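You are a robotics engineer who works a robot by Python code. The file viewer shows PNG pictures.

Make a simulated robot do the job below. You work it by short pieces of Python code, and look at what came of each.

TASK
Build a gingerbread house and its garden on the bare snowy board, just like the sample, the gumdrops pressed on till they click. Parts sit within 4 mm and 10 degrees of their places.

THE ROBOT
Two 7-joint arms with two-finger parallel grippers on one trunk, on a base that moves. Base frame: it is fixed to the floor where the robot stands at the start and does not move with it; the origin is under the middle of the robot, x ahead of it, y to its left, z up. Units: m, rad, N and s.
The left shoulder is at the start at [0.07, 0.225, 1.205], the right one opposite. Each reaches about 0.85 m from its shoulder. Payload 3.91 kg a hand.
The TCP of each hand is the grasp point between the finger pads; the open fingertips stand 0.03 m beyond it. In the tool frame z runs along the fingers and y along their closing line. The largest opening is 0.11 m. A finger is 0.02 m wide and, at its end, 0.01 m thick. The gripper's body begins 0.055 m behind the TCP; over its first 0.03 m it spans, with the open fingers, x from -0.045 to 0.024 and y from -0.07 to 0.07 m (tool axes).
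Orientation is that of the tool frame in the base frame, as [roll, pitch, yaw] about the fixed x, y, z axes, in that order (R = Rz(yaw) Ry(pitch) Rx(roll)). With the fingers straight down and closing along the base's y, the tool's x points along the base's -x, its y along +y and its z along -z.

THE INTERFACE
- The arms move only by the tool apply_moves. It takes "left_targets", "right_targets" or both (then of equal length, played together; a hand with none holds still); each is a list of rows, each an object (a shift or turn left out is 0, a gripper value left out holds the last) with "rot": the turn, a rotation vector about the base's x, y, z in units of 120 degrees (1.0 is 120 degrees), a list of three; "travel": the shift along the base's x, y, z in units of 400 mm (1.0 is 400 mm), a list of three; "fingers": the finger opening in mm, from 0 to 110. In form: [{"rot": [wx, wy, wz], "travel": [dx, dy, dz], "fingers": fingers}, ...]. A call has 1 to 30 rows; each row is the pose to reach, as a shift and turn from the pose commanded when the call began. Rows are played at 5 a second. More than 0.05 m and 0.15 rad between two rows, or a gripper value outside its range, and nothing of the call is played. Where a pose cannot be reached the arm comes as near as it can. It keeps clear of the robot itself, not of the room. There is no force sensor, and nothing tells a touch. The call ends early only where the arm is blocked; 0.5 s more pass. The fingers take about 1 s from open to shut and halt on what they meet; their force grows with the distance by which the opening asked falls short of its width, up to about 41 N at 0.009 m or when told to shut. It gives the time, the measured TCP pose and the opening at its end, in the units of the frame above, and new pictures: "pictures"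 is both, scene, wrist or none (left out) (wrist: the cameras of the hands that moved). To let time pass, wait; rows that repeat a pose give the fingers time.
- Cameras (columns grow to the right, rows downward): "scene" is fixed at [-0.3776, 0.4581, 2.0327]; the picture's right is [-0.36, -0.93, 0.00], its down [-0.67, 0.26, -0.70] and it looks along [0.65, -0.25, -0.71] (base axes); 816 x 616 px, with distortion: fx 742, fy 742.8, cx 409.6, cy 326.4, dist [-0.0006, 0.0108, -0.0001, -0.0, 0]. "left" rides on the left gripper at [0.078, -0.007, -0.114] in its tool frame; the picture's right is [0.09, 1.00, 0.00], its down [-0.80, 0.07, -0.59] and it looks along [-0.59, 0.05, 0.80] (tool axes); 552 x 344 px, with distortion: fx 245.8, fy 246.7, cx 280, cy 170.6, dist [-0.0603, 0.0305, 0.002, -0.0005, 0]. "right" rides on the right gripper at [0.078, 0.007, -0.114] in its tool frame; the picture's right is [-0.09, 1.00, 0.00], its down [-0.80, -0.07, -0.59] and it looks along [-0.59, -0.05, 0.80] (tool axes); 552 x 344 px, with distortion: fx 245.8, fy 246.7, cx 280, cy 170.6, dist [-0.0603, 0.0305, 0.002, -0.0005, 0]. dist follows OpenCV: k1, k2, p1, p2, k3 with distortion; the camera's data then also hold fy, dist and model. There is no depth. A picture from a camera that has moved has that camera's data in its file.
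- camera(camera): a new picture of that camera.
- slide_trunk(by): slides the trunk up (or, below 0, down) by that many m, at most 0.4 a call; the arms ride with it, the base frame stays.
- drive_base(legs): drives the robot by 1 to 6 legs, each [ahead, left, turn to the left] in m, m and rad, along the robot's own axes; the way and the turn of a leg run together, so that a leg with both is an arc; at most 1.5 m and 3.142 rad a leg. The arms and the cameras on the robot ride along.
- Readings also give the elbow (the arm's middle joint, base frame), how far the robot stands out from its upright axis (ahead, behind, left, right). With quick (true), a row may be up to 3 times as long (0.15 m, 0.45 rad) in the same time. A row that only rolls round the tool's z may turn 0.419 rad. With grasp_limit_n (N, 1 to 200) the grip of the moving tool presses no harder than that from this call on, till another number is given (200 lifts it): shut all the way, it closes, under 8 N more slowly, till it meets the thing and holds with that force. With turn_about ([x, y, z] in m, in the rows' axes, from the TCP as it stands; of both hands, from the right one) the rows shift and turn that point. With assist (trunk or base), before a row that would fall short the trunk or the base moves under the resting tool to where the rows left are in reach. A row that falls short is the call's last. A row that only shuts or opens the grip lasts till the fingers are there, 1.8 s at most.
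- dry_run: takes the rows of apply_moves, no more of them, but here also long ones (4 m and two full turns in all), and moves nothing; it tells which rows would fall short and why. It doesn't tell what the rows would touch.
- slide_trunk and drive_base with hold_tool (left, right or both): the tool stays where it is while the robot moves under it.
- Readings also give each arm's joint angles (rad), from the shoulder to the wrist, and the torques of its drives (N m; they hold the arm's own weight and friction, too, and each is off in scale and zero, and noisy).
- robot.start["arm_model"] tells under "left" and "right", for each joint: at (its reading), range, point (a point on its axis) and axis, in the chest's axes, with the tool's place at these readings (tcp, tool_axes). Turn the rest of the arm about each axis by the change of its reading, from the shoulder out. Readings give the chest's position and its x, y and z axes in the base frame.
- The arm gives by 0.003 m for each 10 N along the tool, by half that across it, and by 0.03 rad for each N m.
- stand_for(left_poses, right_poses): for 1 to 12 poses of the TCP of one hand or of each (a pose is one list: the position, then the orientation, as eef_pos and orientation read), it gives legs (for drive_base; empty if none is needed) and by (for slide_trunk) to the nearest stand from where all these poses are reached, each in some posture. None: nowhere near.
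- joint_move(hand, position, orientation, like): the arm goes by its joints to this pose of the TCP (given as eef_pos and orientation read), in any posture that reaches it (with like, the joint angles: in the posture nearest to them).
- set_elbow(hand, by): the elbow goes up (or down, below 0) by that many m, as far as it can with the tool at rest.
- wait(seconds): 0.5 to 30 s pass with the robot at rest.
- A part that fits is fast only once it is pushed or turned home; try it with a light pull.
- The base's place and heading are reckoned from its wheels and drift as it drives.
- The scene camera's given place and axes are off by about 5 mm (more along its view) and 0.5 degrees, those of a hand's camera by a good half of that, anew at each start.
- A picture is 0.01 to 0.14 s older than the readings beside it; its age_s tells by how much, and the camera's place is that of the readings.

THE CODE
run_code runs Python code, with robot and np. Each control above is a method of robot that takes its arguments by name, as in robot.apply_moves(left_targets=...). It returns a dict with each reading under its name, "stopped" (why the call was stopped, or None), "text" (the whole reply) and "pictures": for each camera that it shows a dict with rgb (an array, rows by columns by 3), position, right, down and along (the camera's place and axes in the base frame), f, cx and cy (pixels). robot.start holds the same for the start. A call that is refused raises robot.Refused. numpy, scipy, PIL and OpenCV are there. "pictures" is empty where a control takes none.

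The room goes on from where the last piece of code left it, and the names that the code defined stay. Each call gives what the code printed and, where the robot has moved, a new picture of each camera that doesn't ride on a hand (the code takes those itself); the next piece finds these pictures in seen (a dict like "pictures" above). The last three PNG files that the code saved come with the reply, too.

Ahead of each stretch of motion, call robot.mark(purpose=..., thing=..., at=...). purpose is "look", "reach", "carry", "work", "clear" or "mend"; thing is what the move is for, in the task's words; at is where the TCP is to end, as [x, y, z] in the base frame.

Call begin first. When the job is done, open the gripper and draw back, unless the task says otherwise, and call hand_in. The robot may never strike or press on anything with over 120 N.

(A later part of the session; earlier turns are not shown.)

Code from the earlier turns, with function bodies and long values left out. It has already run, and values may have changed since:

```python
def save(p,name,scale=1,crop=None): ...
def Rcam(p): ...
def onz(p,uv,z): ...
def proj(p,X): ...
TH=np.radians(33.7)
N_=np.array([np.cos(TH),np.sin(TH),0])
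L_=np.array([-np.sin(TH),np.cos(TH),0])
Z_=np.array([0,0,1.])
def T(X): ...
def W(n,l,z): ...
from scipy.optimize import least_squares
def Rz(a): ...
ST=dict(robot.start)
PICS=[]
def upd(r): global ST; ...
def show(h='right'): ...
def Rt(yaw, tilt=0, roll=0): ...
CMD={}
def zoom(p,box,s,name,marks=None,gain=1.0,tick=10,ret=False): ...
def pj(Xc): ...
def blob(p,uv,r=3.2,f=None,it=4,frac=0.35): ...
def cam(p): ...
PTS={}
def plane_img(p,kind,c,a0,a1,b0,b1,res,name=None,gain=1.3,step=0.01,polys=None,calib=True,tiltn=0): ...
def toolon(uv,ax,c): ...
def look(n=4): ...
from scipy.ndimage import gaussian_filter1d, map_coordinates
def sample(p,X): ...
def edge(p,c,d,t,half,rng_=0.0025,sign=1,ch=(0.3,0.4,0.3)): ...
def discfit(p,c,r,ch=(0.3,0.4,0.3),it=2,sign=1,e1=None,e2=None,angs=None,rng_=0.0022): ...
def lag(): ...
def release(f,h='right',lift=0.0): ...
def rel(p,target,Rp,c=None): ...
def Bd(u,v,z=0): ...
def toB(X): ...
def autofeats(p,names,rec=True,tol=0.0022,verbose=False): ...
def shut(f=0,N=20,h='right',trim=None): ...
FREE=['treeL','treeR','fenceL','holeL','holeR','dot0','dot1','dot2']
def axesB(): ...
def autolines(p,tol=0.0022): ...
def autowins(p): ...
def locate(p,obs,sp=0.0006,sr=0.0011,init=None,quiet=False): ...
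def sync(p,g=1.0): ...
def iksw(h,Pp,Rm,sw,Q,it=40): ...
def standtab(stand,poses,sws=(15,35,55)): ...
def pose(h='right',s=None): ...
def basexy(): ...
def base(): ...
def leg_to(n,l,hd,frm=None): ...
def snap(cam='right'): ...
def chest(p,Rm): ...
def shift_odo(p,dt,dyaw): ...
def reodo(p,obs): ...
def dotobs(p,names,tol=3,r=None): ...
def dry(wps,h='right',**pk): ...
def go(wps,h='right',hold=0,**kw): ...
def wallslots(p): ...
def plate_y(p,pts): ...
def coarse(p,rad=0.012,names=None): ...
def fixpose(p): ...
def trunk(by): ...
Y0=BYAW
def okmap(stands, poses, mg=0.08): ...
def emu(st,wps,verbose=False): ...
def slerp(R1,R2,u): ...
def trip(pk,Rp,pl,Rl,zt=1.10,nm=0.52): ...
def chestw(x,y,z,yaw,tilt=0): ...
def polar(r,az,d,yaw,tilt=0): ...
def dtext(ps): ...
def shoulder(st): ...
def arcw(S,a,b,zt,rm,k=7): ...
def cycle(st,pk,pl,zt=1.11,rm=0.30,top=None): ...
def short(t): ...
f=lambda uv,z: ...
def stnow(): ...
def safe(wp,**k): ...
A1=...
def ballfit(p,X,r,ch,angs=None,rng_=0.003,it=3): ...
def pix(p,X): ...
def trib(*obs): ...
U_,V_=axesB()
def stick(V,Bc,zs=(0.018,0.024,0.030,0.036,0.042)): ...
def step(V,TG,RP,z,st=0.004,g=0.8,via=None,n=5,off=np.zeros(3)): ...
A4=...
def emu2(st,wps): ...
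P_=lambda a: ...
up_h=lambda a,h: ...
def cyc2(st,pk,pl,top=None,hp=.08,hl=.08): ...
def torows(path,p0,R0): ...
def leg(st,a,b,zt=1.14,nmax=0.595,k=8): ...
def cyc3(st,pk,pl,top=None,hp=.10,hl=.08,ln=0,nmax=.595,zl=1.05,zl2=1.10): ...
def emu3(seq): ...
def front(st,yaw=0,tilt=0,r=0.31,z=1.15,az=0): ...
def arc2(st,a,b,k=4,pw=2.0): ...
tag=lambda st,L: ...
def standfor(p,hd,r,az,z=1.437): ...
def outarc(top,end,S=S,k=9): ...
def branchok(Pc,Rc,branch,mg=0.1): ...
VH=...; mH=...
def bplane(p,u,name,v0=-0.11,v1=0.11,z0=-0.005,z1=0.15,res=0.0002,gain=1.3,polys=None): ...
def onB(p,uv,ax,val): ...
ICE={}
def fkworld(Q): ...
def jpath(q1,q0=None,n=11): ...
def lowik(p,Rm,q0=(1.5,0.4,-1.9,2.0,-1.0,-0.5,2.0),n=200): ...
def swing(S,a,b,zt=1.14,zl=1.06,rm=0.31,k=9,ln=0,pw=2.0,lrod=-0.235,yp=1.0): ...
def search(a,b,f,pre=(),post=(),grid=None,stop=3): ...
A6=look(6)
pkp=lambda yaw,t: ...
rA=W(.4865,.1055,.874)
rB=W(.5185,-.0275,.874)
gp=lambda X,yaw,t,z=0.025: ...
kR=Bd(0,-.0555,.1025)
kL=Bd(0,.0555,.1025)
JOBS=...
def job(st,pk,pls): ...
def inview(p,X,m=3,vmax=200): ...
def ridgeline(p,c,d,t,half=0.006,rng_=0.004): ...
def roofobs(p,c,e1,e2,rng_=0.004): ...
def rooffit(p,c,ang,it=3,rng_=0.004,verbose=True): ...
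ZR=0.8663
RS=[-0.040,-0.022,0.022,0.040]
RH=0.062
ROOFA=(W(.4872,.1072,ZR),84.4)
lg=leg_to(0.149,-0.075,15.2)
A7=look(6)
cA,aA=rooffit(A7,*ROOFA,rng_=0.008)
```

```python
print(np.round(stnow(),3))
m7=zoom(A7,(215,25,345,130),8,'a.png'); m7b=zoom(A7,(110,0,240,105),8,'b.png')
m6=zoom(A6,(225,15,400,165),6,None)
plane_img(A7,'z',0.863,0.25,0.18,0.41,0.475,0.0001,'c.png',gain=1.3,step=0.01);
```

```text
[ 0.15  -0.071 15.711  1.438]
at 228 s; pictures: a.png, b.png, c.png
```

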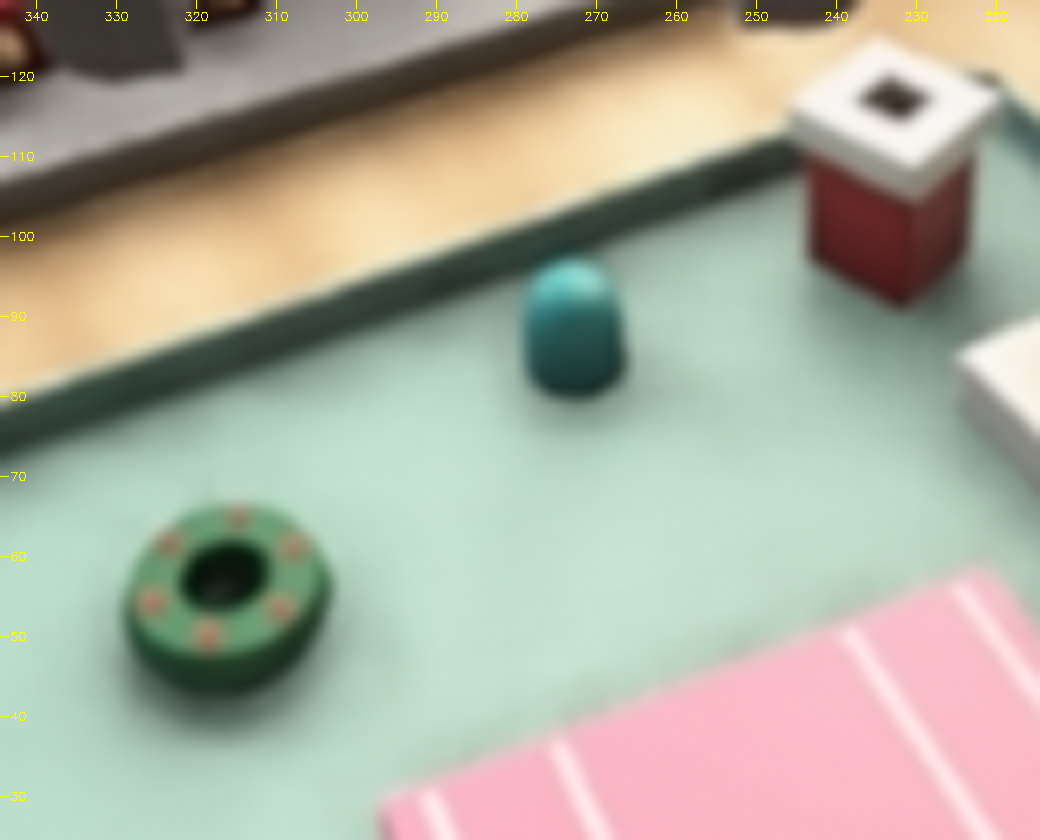

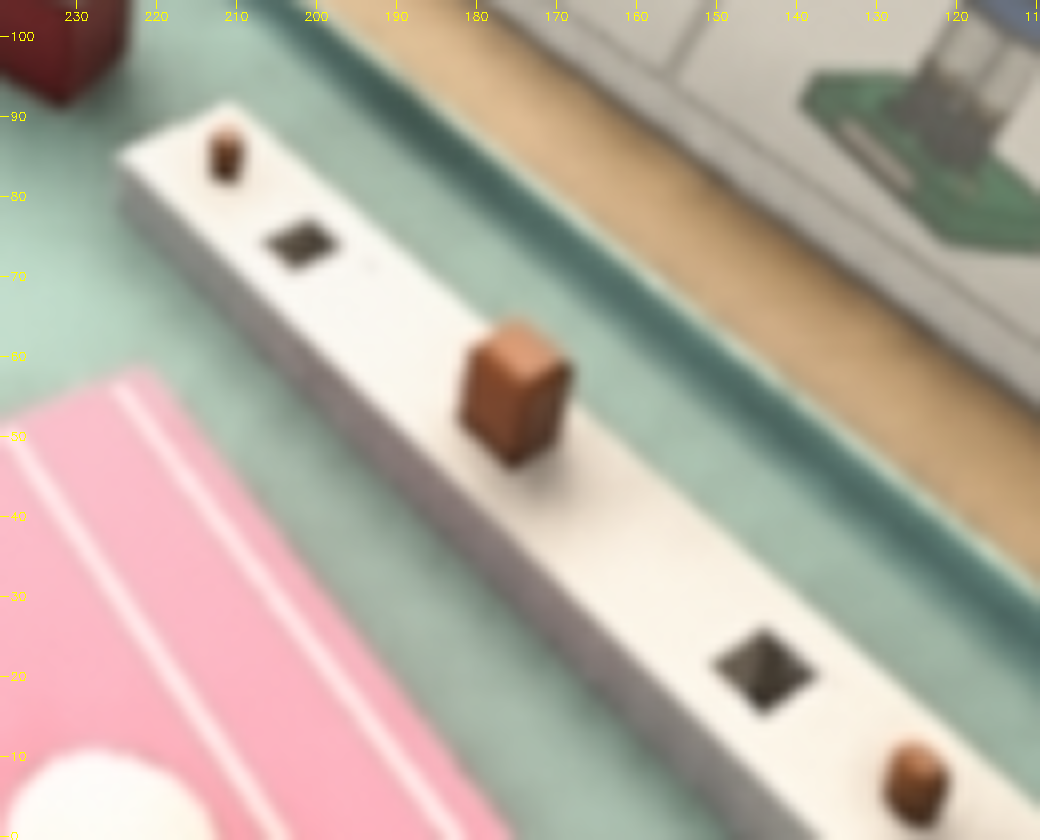

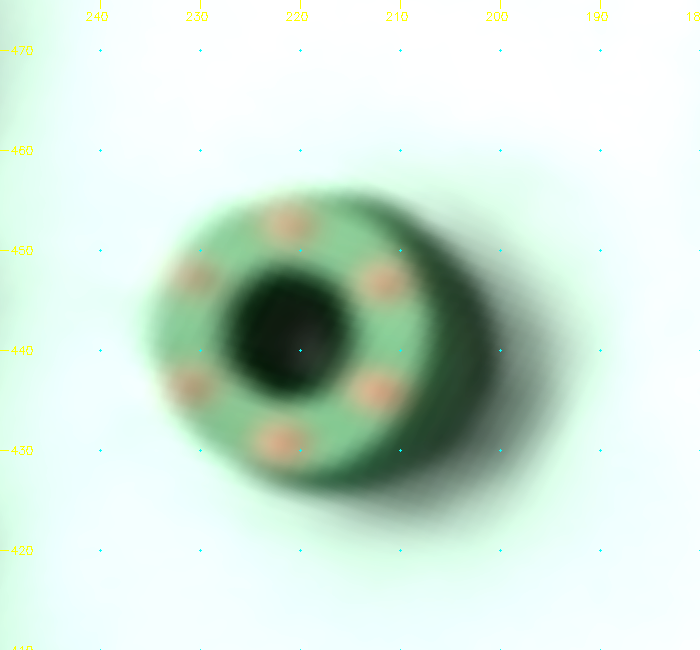

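```python
SW=W(0.756-0.047,-0.431,0.9248+0.089)
cands=[]
for p in PICS:
    if p['cam']=='right' and 'tcp' in p and inview(p,SW,5,205)[0]:
        o=cam(p)['position']; d=T(SW-o); cands.append((p['id'],np.round(d,2).tolist()))
print(cands)
print([ (p['id'],p['cam']) for p in PICS if p['cam']!='right'])
```

```text
[(2, [0.11, 0.0, -0.38]), (4, [0.19, 0.15, -0.14]), (5, [0.19, 0.15, -0.14]), (6, [0.19, 0.15, -0.14]), (7, [0.19, 0.15, -0.14]), (8, [0.19, 0.15, -0.14])]
[(0, 'left'), (3, 'left'), (70, 'scene')]
at 228 s; pictures: none, as the robot has not moved
```

```python
ims=[PICS[i]['rgb'].astype(float) for i in (4,5,6,7,8)]
uv=pix(PICS[4],SW); print(uv)
u0,v0=int(uv[0]),int(uv[1])
av=np.mean(ims,0).astype(np.uint8)
zoom(av,(u0-45,max(v0-45,0),u0+45,v0+55),11,'a.png',gain=1.5)
zoom(av,(u0-110,max(v0-110,0),u0+110,min(v0+90,343)),5,'b.png',gain=1.3)
```

```text
[342.9755 138.9708]
at 228 s; pictures: a.png, b.png
```

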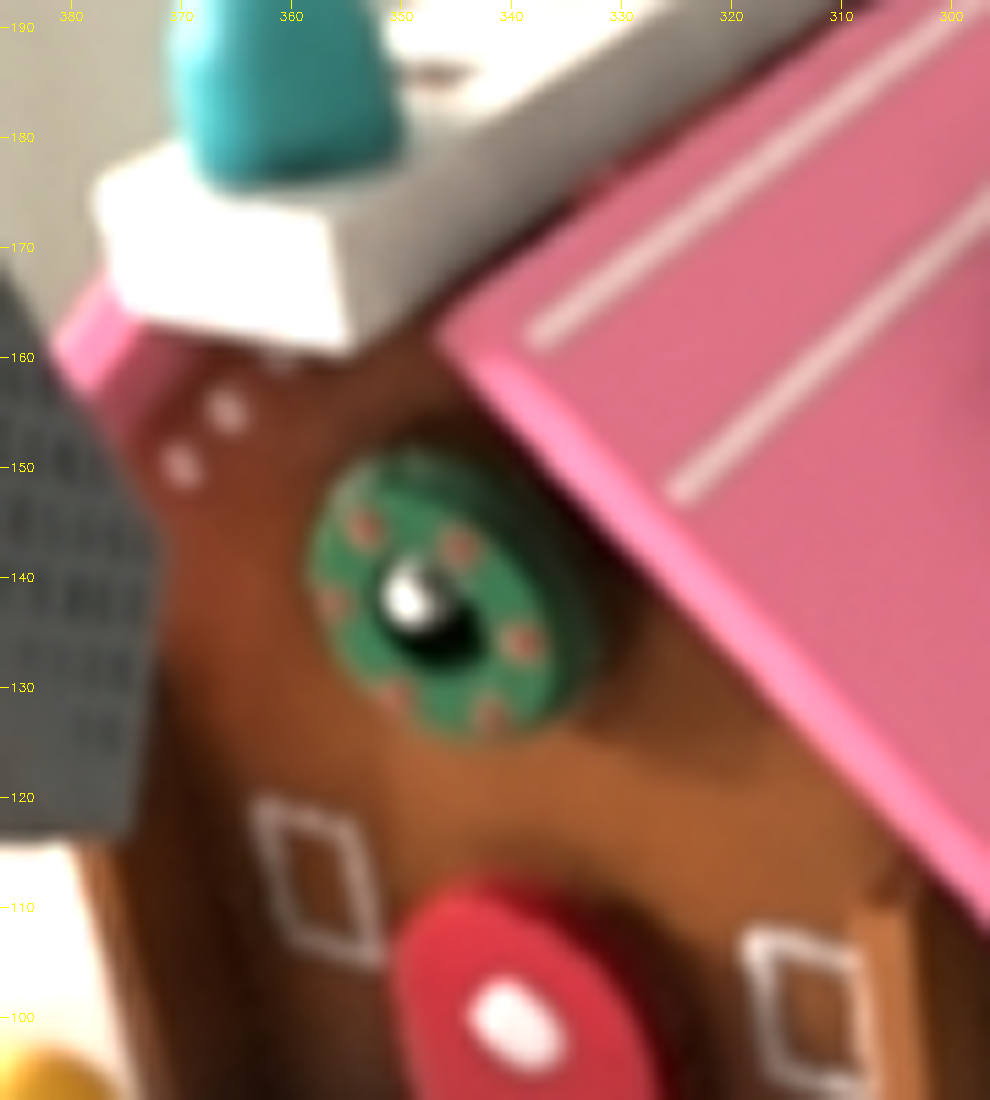

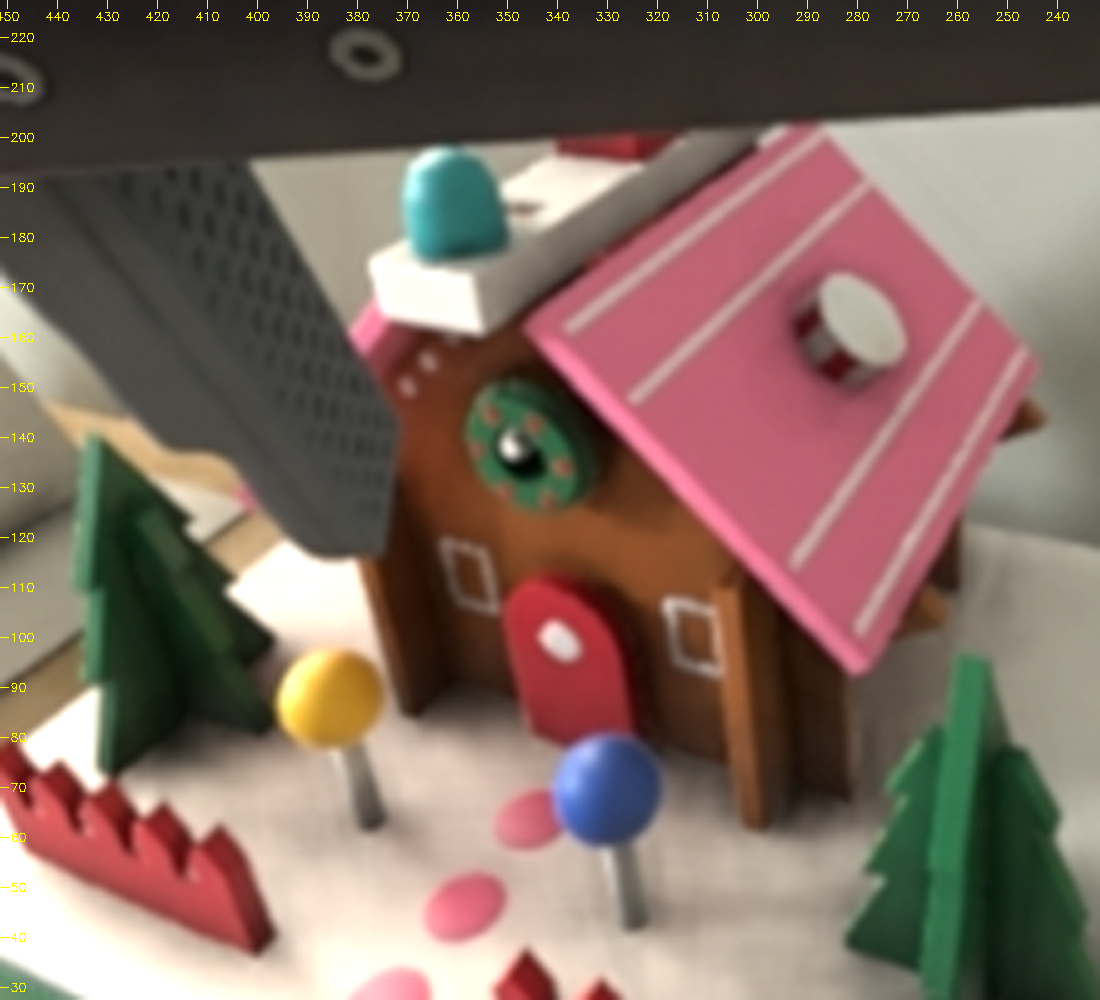

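```python
shift_odo(A7,ROOFA[0]-cA,0.0)
def two(a,b,nm,ma=None,mb=None):
    X,e=trib((A6,m6(*a)),(A7,(mb or m7)(*b))); print(nm,np.round(T(X),4),e); return X
two((178,304),(224,575),'wreath hole')
CHT=two((588,68),(895,98),'chimney top')
two((598,184),(901,307),'chimney foot')
H1=two((688,235),(302,245),'hole left',mb=m7b); H2=two((848,395),(765,671),'hole right',mb=m7b)
two((658,183),(226,138),'peg left top',mb=m7b); two((895,415),(912,757),'peg right top',mb=m7b); two((763,256),(518,347),'chim peg top',mb=m7b)
two((605,197),(115,157),'ridge FL corner',mb=m7b); two((584,290),(145,364),'roofA corner',mb=m7b)
Wc,i=discfit(A7,W(.4425,.220,.862),0.0066,ch=(0.3,0.7,0)); print(T(Wc),i)
Wo,i=discfit(A7,Wc,0.0142,ch=(1,0,1),angs=[0,20,40,60,80,100,120,140,160,180]); print(T(Wo),i)
th=np.radians(np.arange(0,360,2)); g=sample(A7,Wc+0.011*(np.cos(th)[:,None]*N_+np.sin(th)[:,None]*L_)); g=g[:,0]-g[:,1]
print('berry angle',np.degrees(np.angle((g*np.exp(6j*th)).sum()))/6)
```

```text
wreath hole [0.4436 0.2206 0.8628] [0.8, 0.8]
chimney top [0.5776 0.2382 0.8872] [0.3, 0.3]
chimney foot [0.5713 0.2252 0.8534] [1.1, 1.1]
hole left [0.5747 0.171  0.8649] [0.0, 0.0]
hole right [0.5738 0.091  0.8654] [0.1, 0.1]
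peg left top [0.5753 0.1895 0.8718] [0.3, 0.3]
peg right top [0.5754 0.0746 0.8702] [0.0, 0.0]
chim peg top [0.5762 0.1328 0.8792] [0.4, 0.4]
ridge FL corner [0.5632 0.2012 0.8647] [0.8, 0.8]
roofA corner [0.5405 0.1666 0.8629] [0.2, 0.2]
[0.4429 0.2208 0.862 ] [6.48 0.07]
[0.4424 0.2192 0.862 ] [14.99  0.28]
berry angle -1.8917417524376052
at 228 s; pictures: none, as the robot has not moved
```

```python
ZF=0.854; RW=Rt(89,35); CW=np.array([0.0086,0,0.028])
Wm=np.array([Wc[0],Wc[1],ZF+0.004]); G=Wm-RW@CW
wp=[(G+[0,0,0.06],RW,44),(G+[0,0,0.012],RW,44,0.02)]
print(short(dry(wp+[(G,RW,44)])[1]))
if safe(wp):
    robot.mark(purpose='reach',thing='wreath',at=G.tolist())
    go(wp); lag(); show(); A8=look(6); m8=zoom(A8,(220,70,360,190),8,'a.png')
    W8,i=discfit(A8,Wc,0.0066,ch=(0.3,0.7,0),rng_=0.003); print(T(W8),i)
    X,e=trib((A7,pix(A7,Wc)),(A8,pix(A8,W8))); print(T(X),e)
```

```text
OK
true-cmd mm [ 0.3 -1.9  1.6] deg [ 0.28 -0.07 -0.26] w 0.0441 t 229.6 tq [14.19, -3.87, 7.07, 2.69, 1.16, -0.04, 0.0]
right t=229.6 nlz [0.4438 0.2103 0.8996] rpy [ -0.09 -35.24  88.8 ] w 0.0441 q [ 1.05 -0.06 -2.13  1.26 -0.26 -0.33  1.42] trunk 1.4382
[0.443  0.2225 0.862 ] [6.72 0.09]
[0.4427 0.2192 0.8639] [0.2, 0.2]
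at 230 s; pictures: scene, a.png
```

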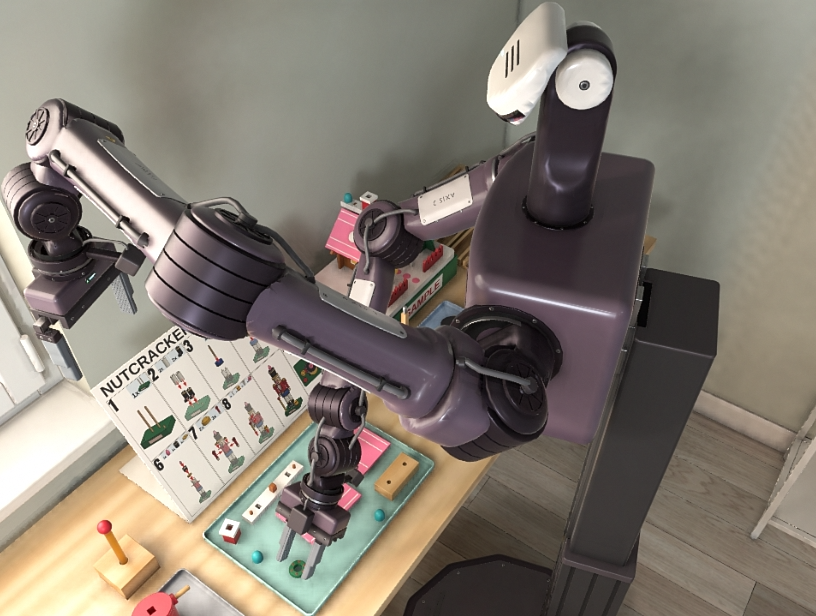

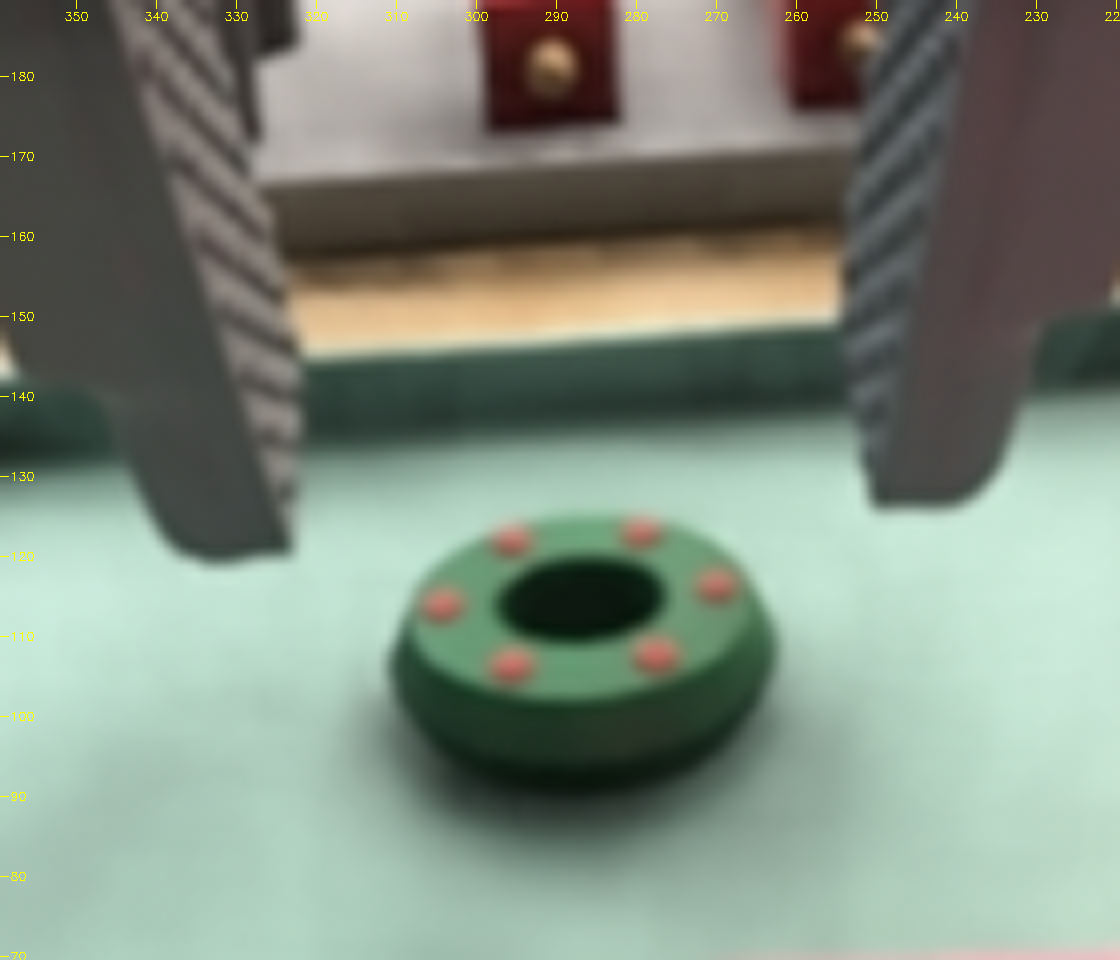

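```python
print('tip corners',toolon(m8(874,507),1,-0.022),toolon(m8(293,552),1,0.022), 'by z:',toolon(m8(874,507),2,0.03),toolon(m8(293,552),2,0.03))
Wt=onz(cam(A8),pix(A8,W8),0.8635); Wm=Wt-Z_*0.0047; print(T(Wm))
CW=np.array([0.0069,0,0.0273]); G=Wm-RW@CW
A8['fit']=A8['tcp']; sync(A8,0.8)
go([(G,RW,40,0.006)]); lag(); A9=look(6); m9=zoom(A9,(220,70,360,190),8,'a.png')
W9,i=discfit(A9,Wt,0.0066,ch=(0.3,0.7,0),rng_=0.003); print(T(W9-Wt)*1000,i, 'in tool',A9['tcp'][1].T@(W9-Z_*0.0047-A9['tcp'][0]))
print('corner height',(A9['tcp'][0]+A9['tcp'][1]@np.array([0.01,0,0.03]))[2]-ZF)
```

```text
tip corners [ 0.0125 -0.022   0.0228] [0.0114 0.022  0.0251] by z: [ 0.0091 -0.0233  0.03  ] [0.0091 0.0227 0.03  ]
[0.4429 0.22   0.8588]
true-cmd mm [ 0.8 -0.7 -0.4] deg [ 0.05 -0.01  0.2 ] w 0.0398 t 231.6 tq [12.98, -4.98, 6.76, 2.05, 1.13, 0.11, 0.0]
[ 0.8868 -0.4165  0.    ] [6.51 0.12] in tool [ 0.0065 -0.0001  0.0272]
corner height 0.00046051434477278885
at 232 s; pictures: scene, a.png
```

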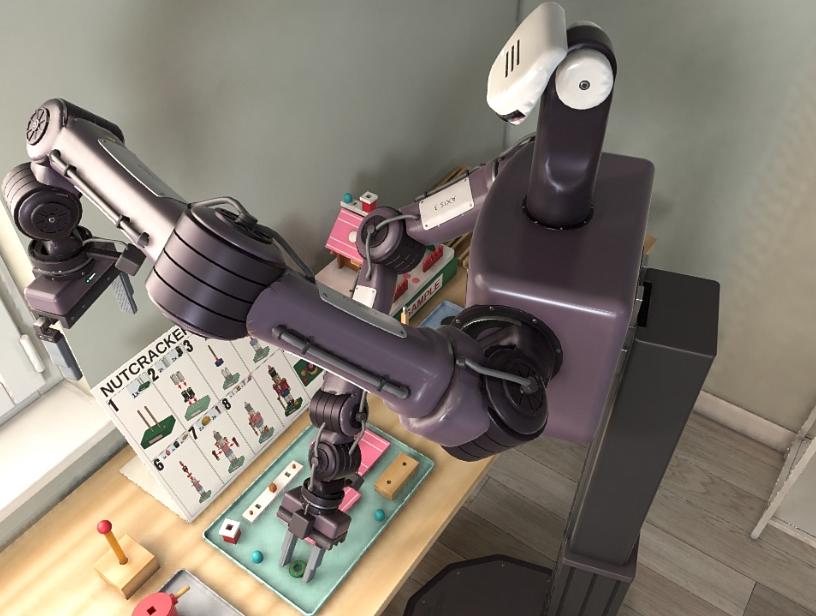

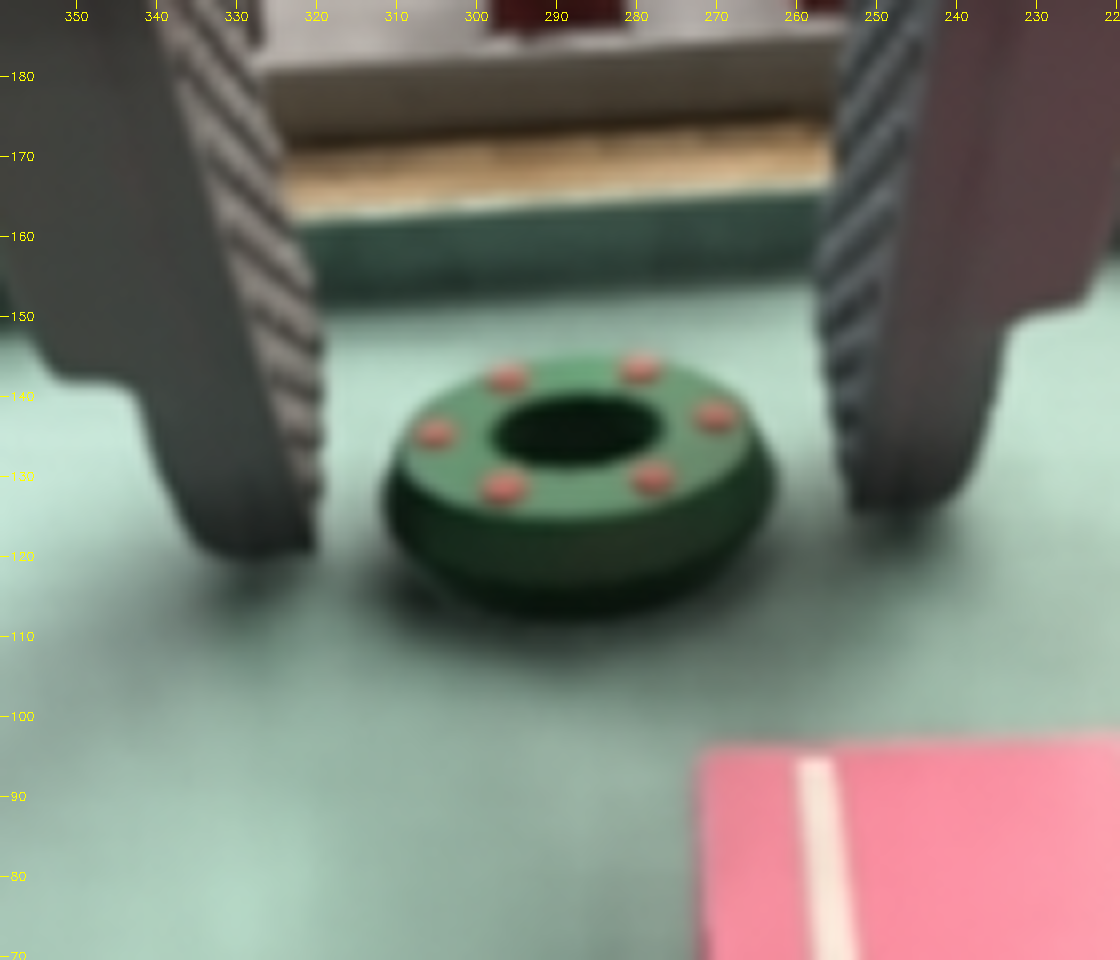

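```python
shut(0,20); lag(); A10=look(6); m10=zoom(A10,(220,70,360,190),8,'a.png')
W10,i=discfit(A10,W9,0.0066,ch=(0.3,0.7,0),rng_=0.003); print(T(W10-Wt)*1000,i, 'in tool',A10['tcp'][1].T@(W10-Z_*0.0047-A10['tcp'][0]))
```

```text
shut: w 0.0303
true-cmd mm [ 0.4 -0.2  0.2] deg [-0.16  0.17  0.21] w 0.0303 t 232.8 tq [13.7, -4.17, 7.11, 2.56, 1.27, 0.12, -0.05]
[0.5648 0.5299 0.    ] [6.57 0.1 ] in tool [ 0.0063 -0.0003  0.0279]
at 233 s; pictures: scene, a.png
```

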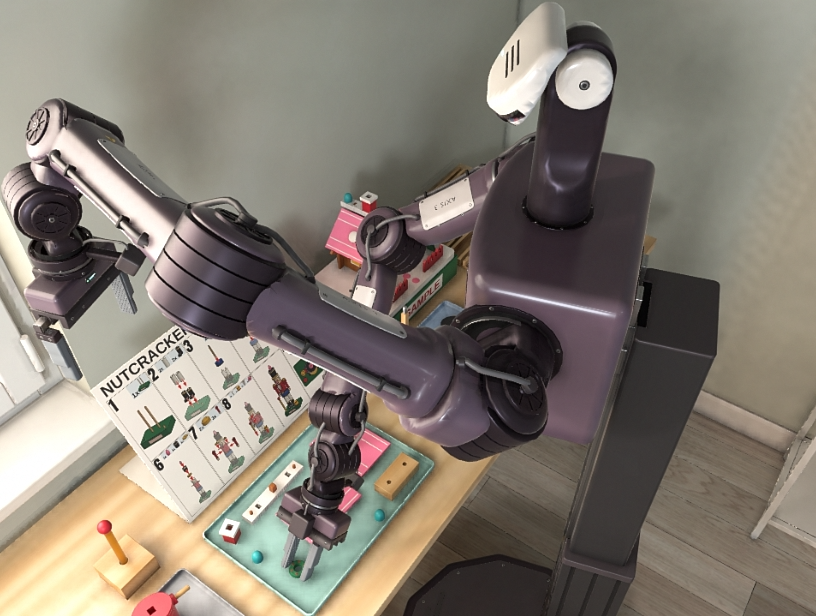

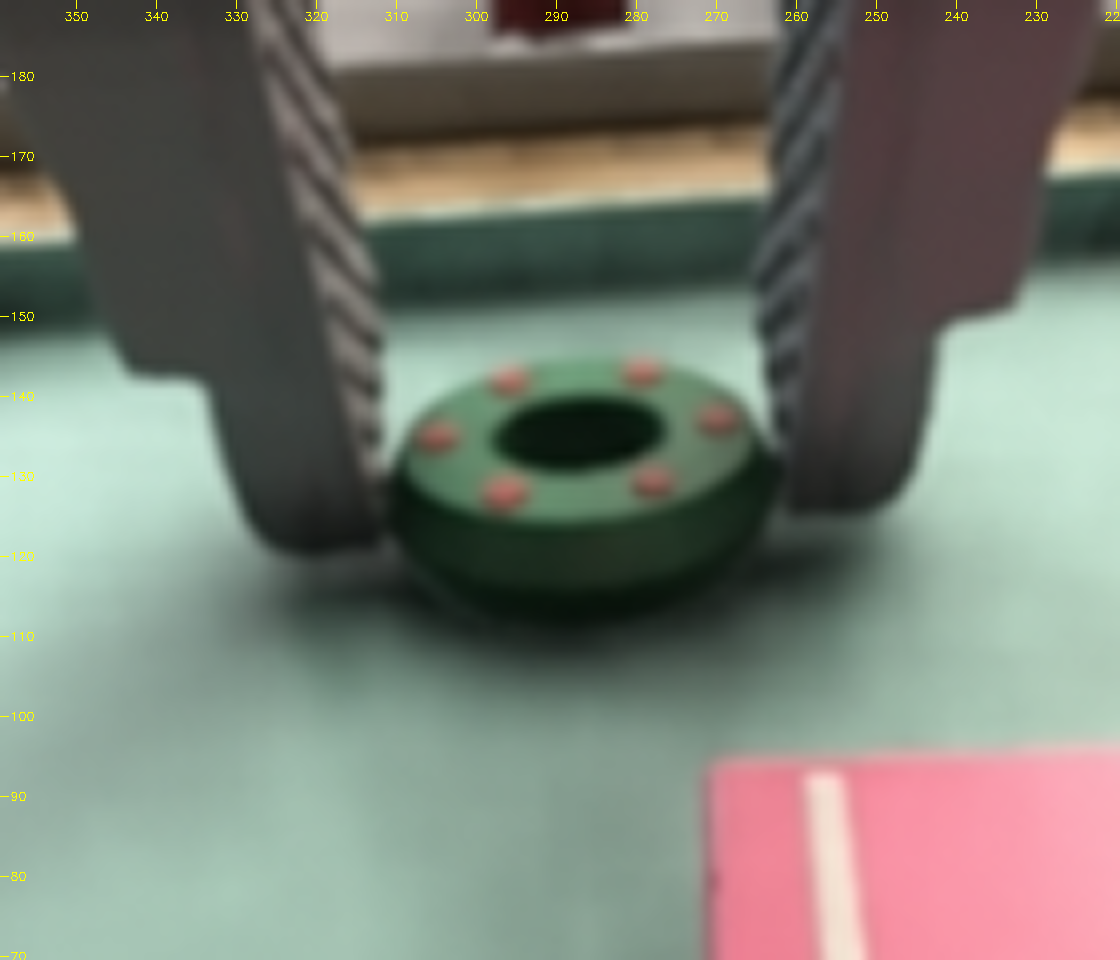

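```python
HELD=dict(name='wreath',c=np.array([0.0064,0,0.0276]),up=A10['tcp'][1].T@Z_)
RP=Rt(180+Y0,-55); TG=Bd(-0.048,-0.0011,0.0905); PP=TG-RP@HELD['c']; print(toB(PP))
G,Rg=CMD['right']; a=(G+W(0.01,-0.03,0.13),89,33); b=(PP-U_*0.045+Z_*0.11,180+Y0,-40)
pre=[(G+[0,0,0.02],Rg,None,0.012),(a[0],Rt(a[1],a[2]),None)]
post=[(PP-U_*0.04+Z_*0.025,RP,None),(PP-U_*0.03+Z_*0.002,RP,None,0.015)]
grid=[dict(zl=zl,ln=ln,rm=rm,yp=yp,zt=1.125) for ln in (5,15) for zl in (1.11,1.08) for rm in (0.31,) for yp in (1,)]
good=search(a,b,None,pre=pre,post=post+[(PP,RP,None)],grid=grid,stop=20)
```

```text
[-0.0743 -0.0011  0.1011]
{'zl': 1.11, 'ln': 5, 'rm': 0.31, 'yp': 1, 'zt': 1.125} 30 OK
{'zl': 1.08, 'ln': 5, 'rm': 0.31, 'yp': 1, 'zt': 1.125} 30 OK
{'zl': 1.11, 'ln': 15, 'rm': 0.31, 'yp': 1, 'zt': 1.125} 30 OK
{'zl': 1.08, 'ln': 15, 'rm': 0.31, 'yp': 1, 'zt': 1.125} 30 OK
at 233 s; pictures: scene
```

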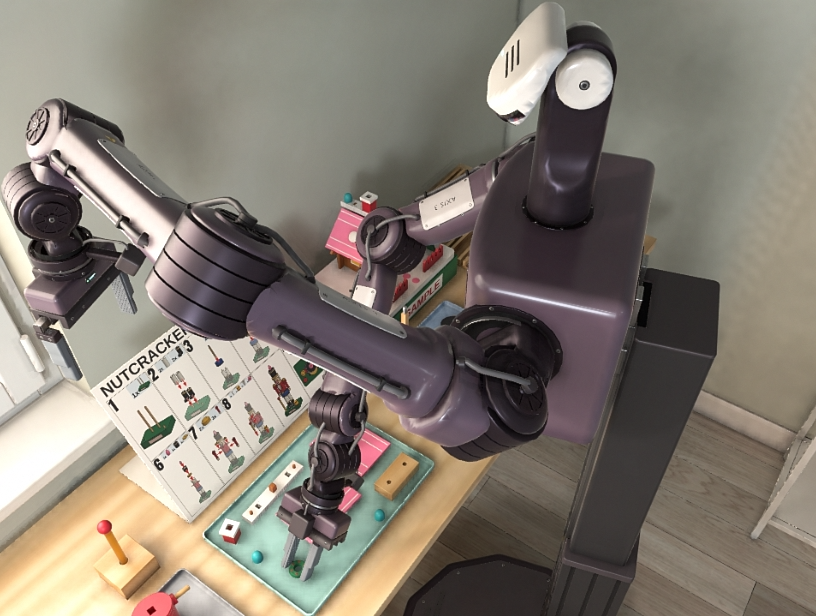

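```python
wp=good[0][1][:-1]
robot.mark(purpose='carry',thing='wreath',at=PP.tolist())
go(wp[:1]); p=look(3)
ref=A10['rgb'][118:140,270:305].astype(float); cur=p['rgb'][118:140,270:305].astype(float)
cc=np.corrcoef(ref[...,1].ravel(),cur[...,1].ravel())[0,1]; print('w',ST['right_width'],'same',cc)
if cc>0.9 and safe(wp[1:]):
    go(wp[1:]); lag(); show(); V=look(6); m=zoom(V,(170,10,410,200),5,'a.png',gain=1.2)
else: zoom(p,(220,70,360,190),8,'a.png')
```

```text
w 0.0303 same 0.9889442038667757
true-cmd mm [ 1.2 -0.  -0.7] deg [-0.11  0.08 -0.13] w 0.0303 t 242.1 tq [-10.65, -7.41, 5.17, -1.82, 1.04, 0.55, -0.02]
right t=242.1 nlz [ 0.3217 -0.7893  0.9665] rpy [  0.21  54.95 178.29] w 0.0303 q [ 2.07  2.46 -2.56  0.67 -0.22  1.06 -2.36] trunk 1.4378
at 242 s; pictures: scene, a.png
```

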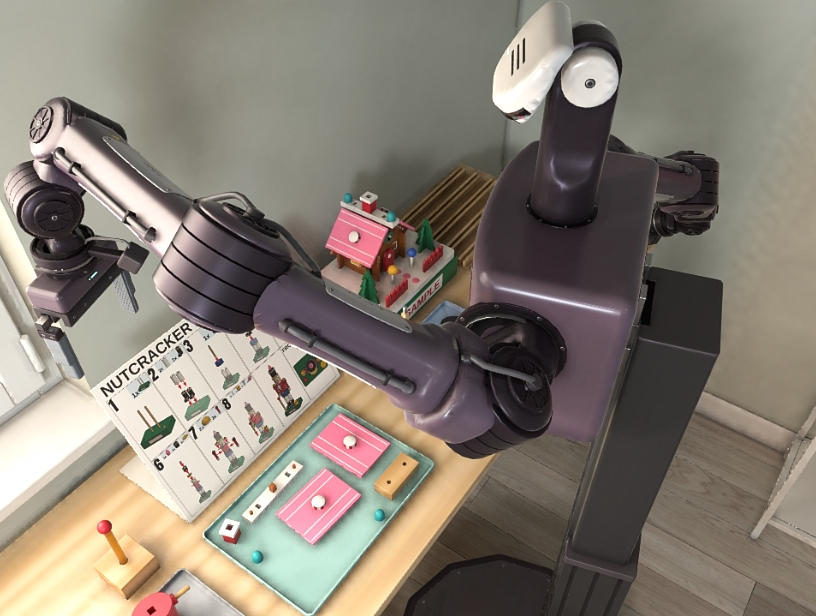

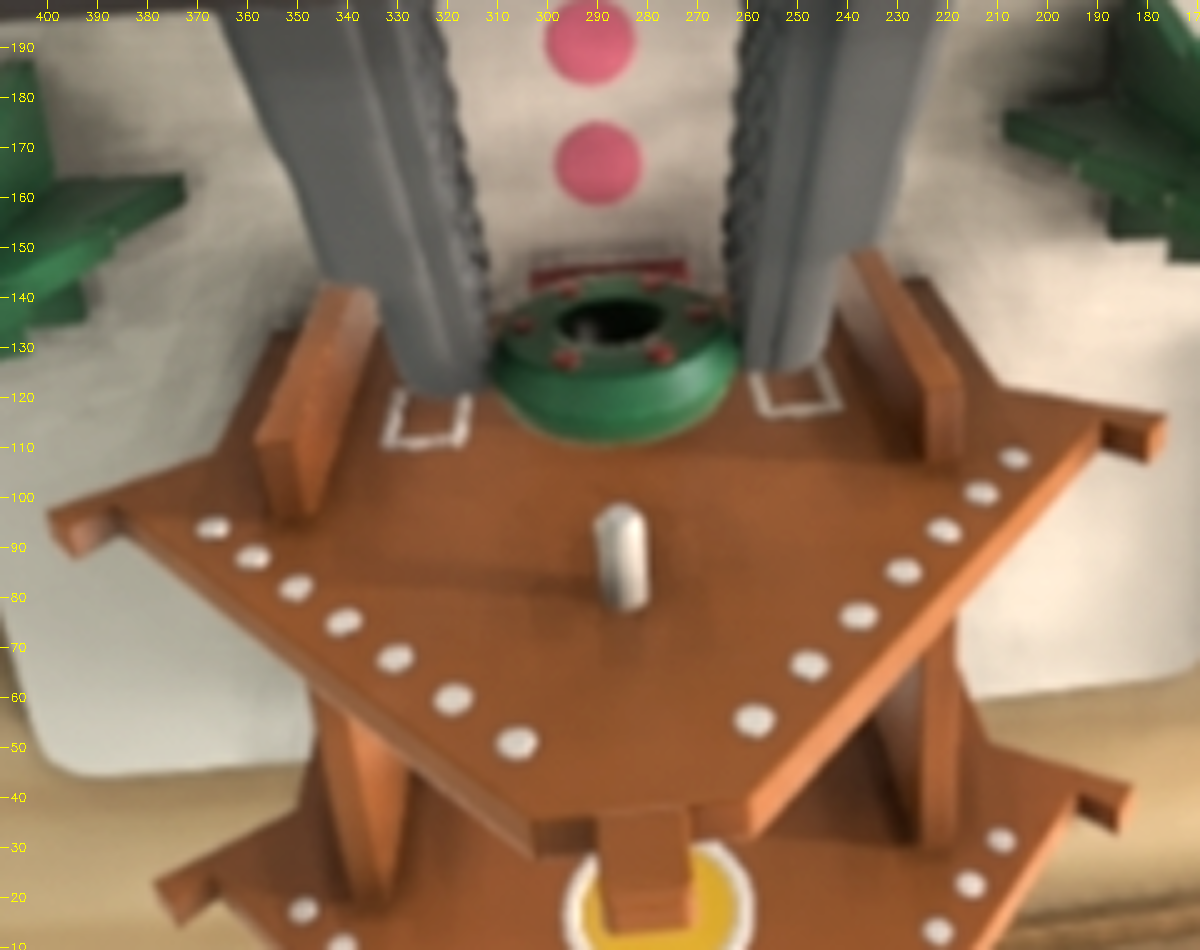

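```python
def iceobs(p,tol=3.0,names=None):
    o=[];q=cam(p); im=p['rgb'].astype(float)
    for nm in names or ICE:
        X=PTS[nm]
        if not inview(p,X,5,203)[0] or toB(q['position'])[0]>toB(X)[0]-0.03: continue
        D=(X-q['position'])@q['along']; uv=proj(q,X)[0]; r=max(2.8,0.0028/D*246)
        b=blob(p,uv,r=r); c=sample_px(p,b)
        ringv=np.array([sample_px(p,b+(r+1.2)*np.array([np.cos(t),np.sin(t)])) for t in np.arange(0,6.28,0.785)])
        brown=(ringv[:,0]>1.25*ringv[:,2])&(ringv[:,0]>1.15*ringv[:,1])
        if np.linalg.norm(b-uv)<tol and brown.sum()>=7 and c[2]>1.5*np.median(ringv[:,2])+15: o.append((X,b,0.35))
    return o
def sample_px(p,uv): return np.array([map_coordinates(p['rgb'][...,c].astype(float),[[uv[1]],[uv[0]]],order=1,mode='nearest')[0] for c in range(3)])
print(pix(V,PTS['iFL0']),m(755,720),pix(V,PTS['iFR0']),m(517,743),pix(V,PTS['dot0']),m(598,163))
o=[(PTS['iFL0'],np.array(m(755,720)),1),(PTS['iFR0'],np.array(m(517,743)),1),(PTS['iFL6'],np.array(m(1014,458)),1),(PTS['iFR6'],np.array(m(213,529)),1),(PTS['dot0'],np.array(m(598,163)),1)]
locate(V,o,sp=[0.01,0.01,0.0006],sr=[0.0011,0.0011,0.02])
o=iceobs(V)+autofeats(V,FREE,rec=False)+autolines(V); print(len(o))
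locate(V,o,sp=[0.01,0.01,0.0006],sr=[0.0011,0.0011,0.02])
rel(V,TG,RP)
print('peg root top',onB(V,m(627,608),0,-0.0428)*1000,'tip',onB(V,m(620,518),2,0.092)*1000,onB(VH,mH(606,512),2,0.092)*1000)
X,e=trib((V,m(620,518)),(VH,mH(606,512))); print(toB(X)*1000,e)
```

```text
[257.6624  59.2705] (258.4, 55.400000000000006) [305.7292  55.3272] (306.0, 50.80000000000001) [289.3617 169.4055] (289.8, 166.8)
locate: shift [-2.93  0.91 -0.09] [ 0.    0.   -0.28] res px [0.2, 0.4, 0.0, 0.2, 0.3]
dot0[-0.2, -0.0] dot1[-0.0, 0.1]
R3 -0.1 L3 0.3 R4 0.1 L4 0.3 K0 -0.3 K4 0.2 27
locate: shift [-2.67  0.84 -0.47] [-0.02 -0.02 -0.28] res px [0.3, 0.3, 0.3, 0.6, 0.4, 0.5, 0.1, 0.3, 0.3, 0.4, 0.2, 0.2, 0.4, 0.2, 0.0, 0.3, 0.3, 0.4, 0.5, 0.2, 0.1, 0.2, 0.1, 0.0, 0.1, 0.2, 0.0]
part minus place mm [-31.51   1.52   0.83] deg [-0.13  0.08 -0.41]
peg root top [-42.8     -1.0851  94.2414] tip [-55.5427  -1.0909  92.    ] [-54.2497  -0.9765  92.    ]
[-53.4117  -1.196   89.8437] [0.5, 0.5]
at 242 s; pictures: none, as the robot has not moved
```

```python
fit=V['fit']; shift_odo(V,fit[0]-V['tcp'][0],np.radians(-0.19)); V['fit']=fit
sync(V,0.8); PP=TG-RP@HELD['c']
go([(PP-U_*0.018,RP,None,0.008),(PP-U_*0.002-Z_*0.0008,RP,None,0.005)]); lag()
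def fix2(p):
    o=iceobs(p)+autofeats(p,FREE,rec=False)+autolines(p)+autowins(p); print(len(o)); locate(p,o,sp=[0.0015,0.0015,0.0007]); return p
V=fix2(look(6)); d=rel(V,TG,RP); m=zoom(V,(200,60,380,200),6,'a.png',gain=1.3)
```

```text
true-cmd mm [ 0.3 -0.7  0.6] deg [0.02 0.14 0.25] w 0.0303 t 243.8 tq [-9.99, -7.91, 5.31, -1.65, 1.1, 0.62, -0.06]
x:dot0
R3 0.9 R4 0.9 K0 0.2 K4 0.3 27
locate: shift [ 0.64  0.79 -1.22] [-0.02 -0.07 -0.04] res px [0.1, 0.3, 0.3, 0.6, 0.4, 0.3, 0.0, 0.1, 0.5, 0.2, 0.2, 0.2, 0.8, 0.6, 0.3, 0.1, 0.1, 0.1, 0.3, 0.4, 0.1, 0.3, 0.7, 0.3, 0.3, 0.0, 0.1]
part minus place mm [-1.09  0.22 -1.45] deg [-0.04  0.09  0.21]
at 244 s; pictures: scene, a.png
```

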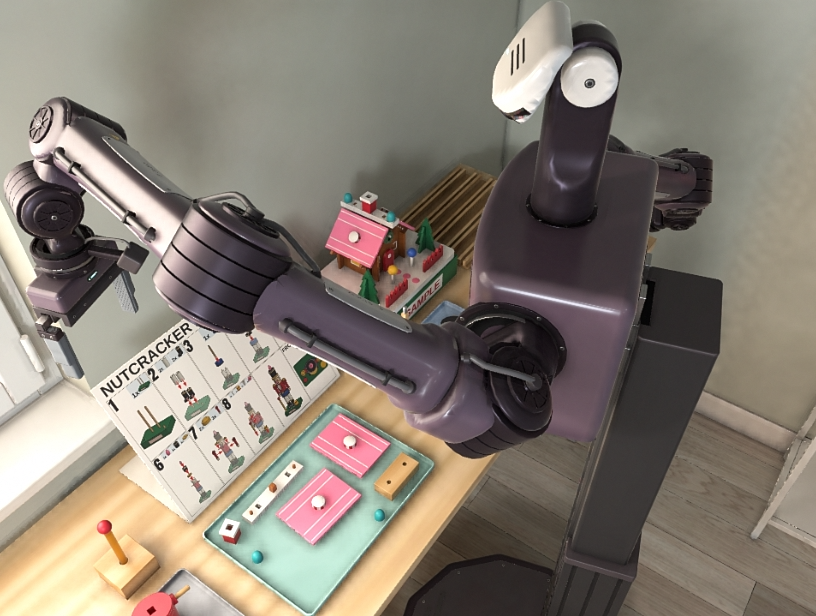

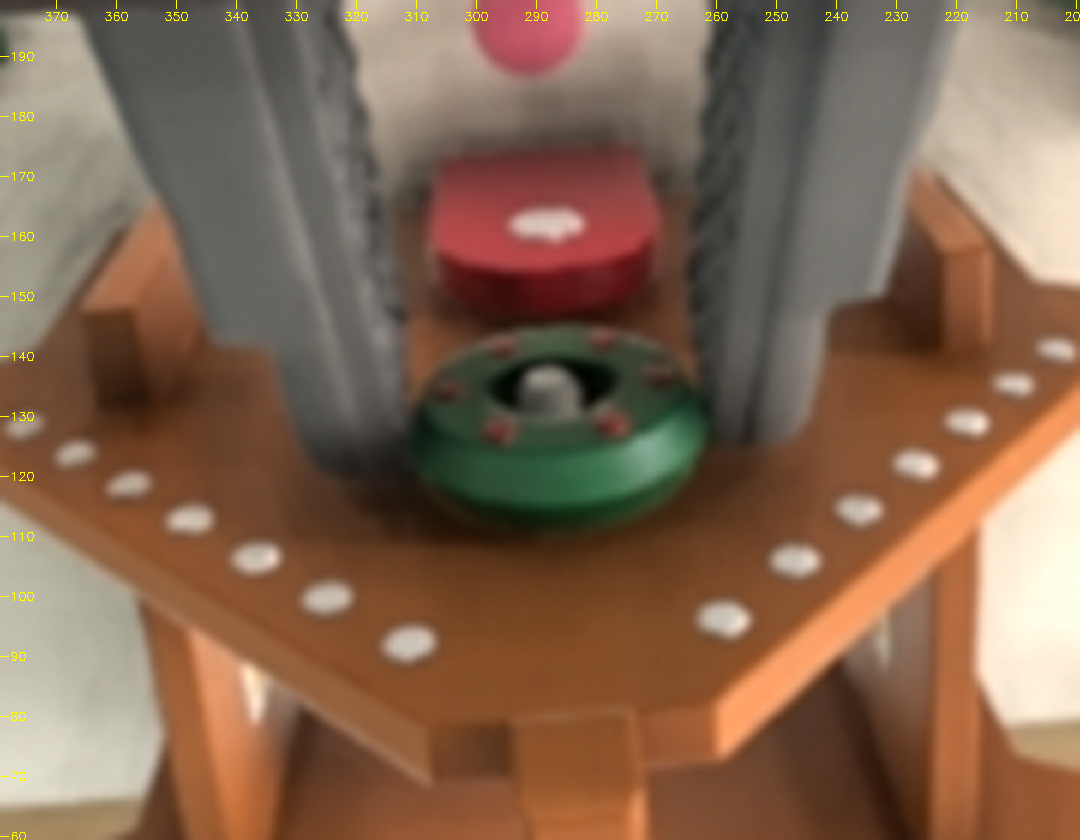

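```python
c,Rc=CMD['right']
go([(c+U_*0.0013-Z_*0.001,Rc,None,0.002)]); lag()
c,Rc=CMD['right']; top=c-U_*0.03+Z_*0.10
wp=[(c-U_*0.014+Z_*0.008,Rc,40,0.012),(c-U_*0.028+Z_*0.05,Rt(180+Y0,-48),40),(top,Rt(180+Y0,-35),40)]
if safe(wp):
    robot.mark(purpose='clear',thing='wreath',at=top.tolist()); release(40)
    go(wp); lag(); show(); V=fix2(look(6)); m=zoom(V,(170,0,410,200),5,'a.png',gain=1.2)
```

```text
true-cmd mm [-0.1 -0.5  0.5] deg [-0.03  0.11  0.2 ] w 0.0303 t 244.6 tq [-8.94, -8.93, 4.97, -1.45, 1.05, 0.45, 0.01]
true-cmd mm [-1.8 -0.7  1.5] deg [ 0.1  -0.06  0.17] w 0.0401 t 247.2 tq [-10.45, 1.82, 7.05, -2.33, 0.98, 0.4, -0.03]
right t=247.2 nlz [ 0.3174 -0.7901  1.0651] rpy [ -0.15  35.01 178.33] w 0.0401 q [ 1.51  2.47 -2.21  1.2  -0.45  0.71 -2.22] trunk 1.4379
dot0[-0.5, -0.4] dot1[-0.6, -0.3] dot2[-0.6, -0.4]
R0 0.7 L0 0.1 R2 0.6 R3 0.6 L3 0.4 R4 0.9 L4 0.4 F0 0.9 K0 -0.5 F2 0.6 K4 0.1 36
locate: shift [ 1.06  0.53 -0.77] [-0.08  0.03  0.01] res px [0.1, 0.2, 0.3, 0.3, 0.5, 0.6, 0.1, 0.2, 0.4, 0.3, 0.3, 0.4, 0.1, 0.1, 0.2, 0.0, 0.1, 0.4, 0.4, 0.2, 0.2, 0.3, 0.2, 0.2, 0.2, 0.0, 0.1, 0.1, 0.1, 0.2, 0.1, 0.2, 0.0, 0.1, 0.2, 0.2]
at 247 s; pictures: scene, a.png
```

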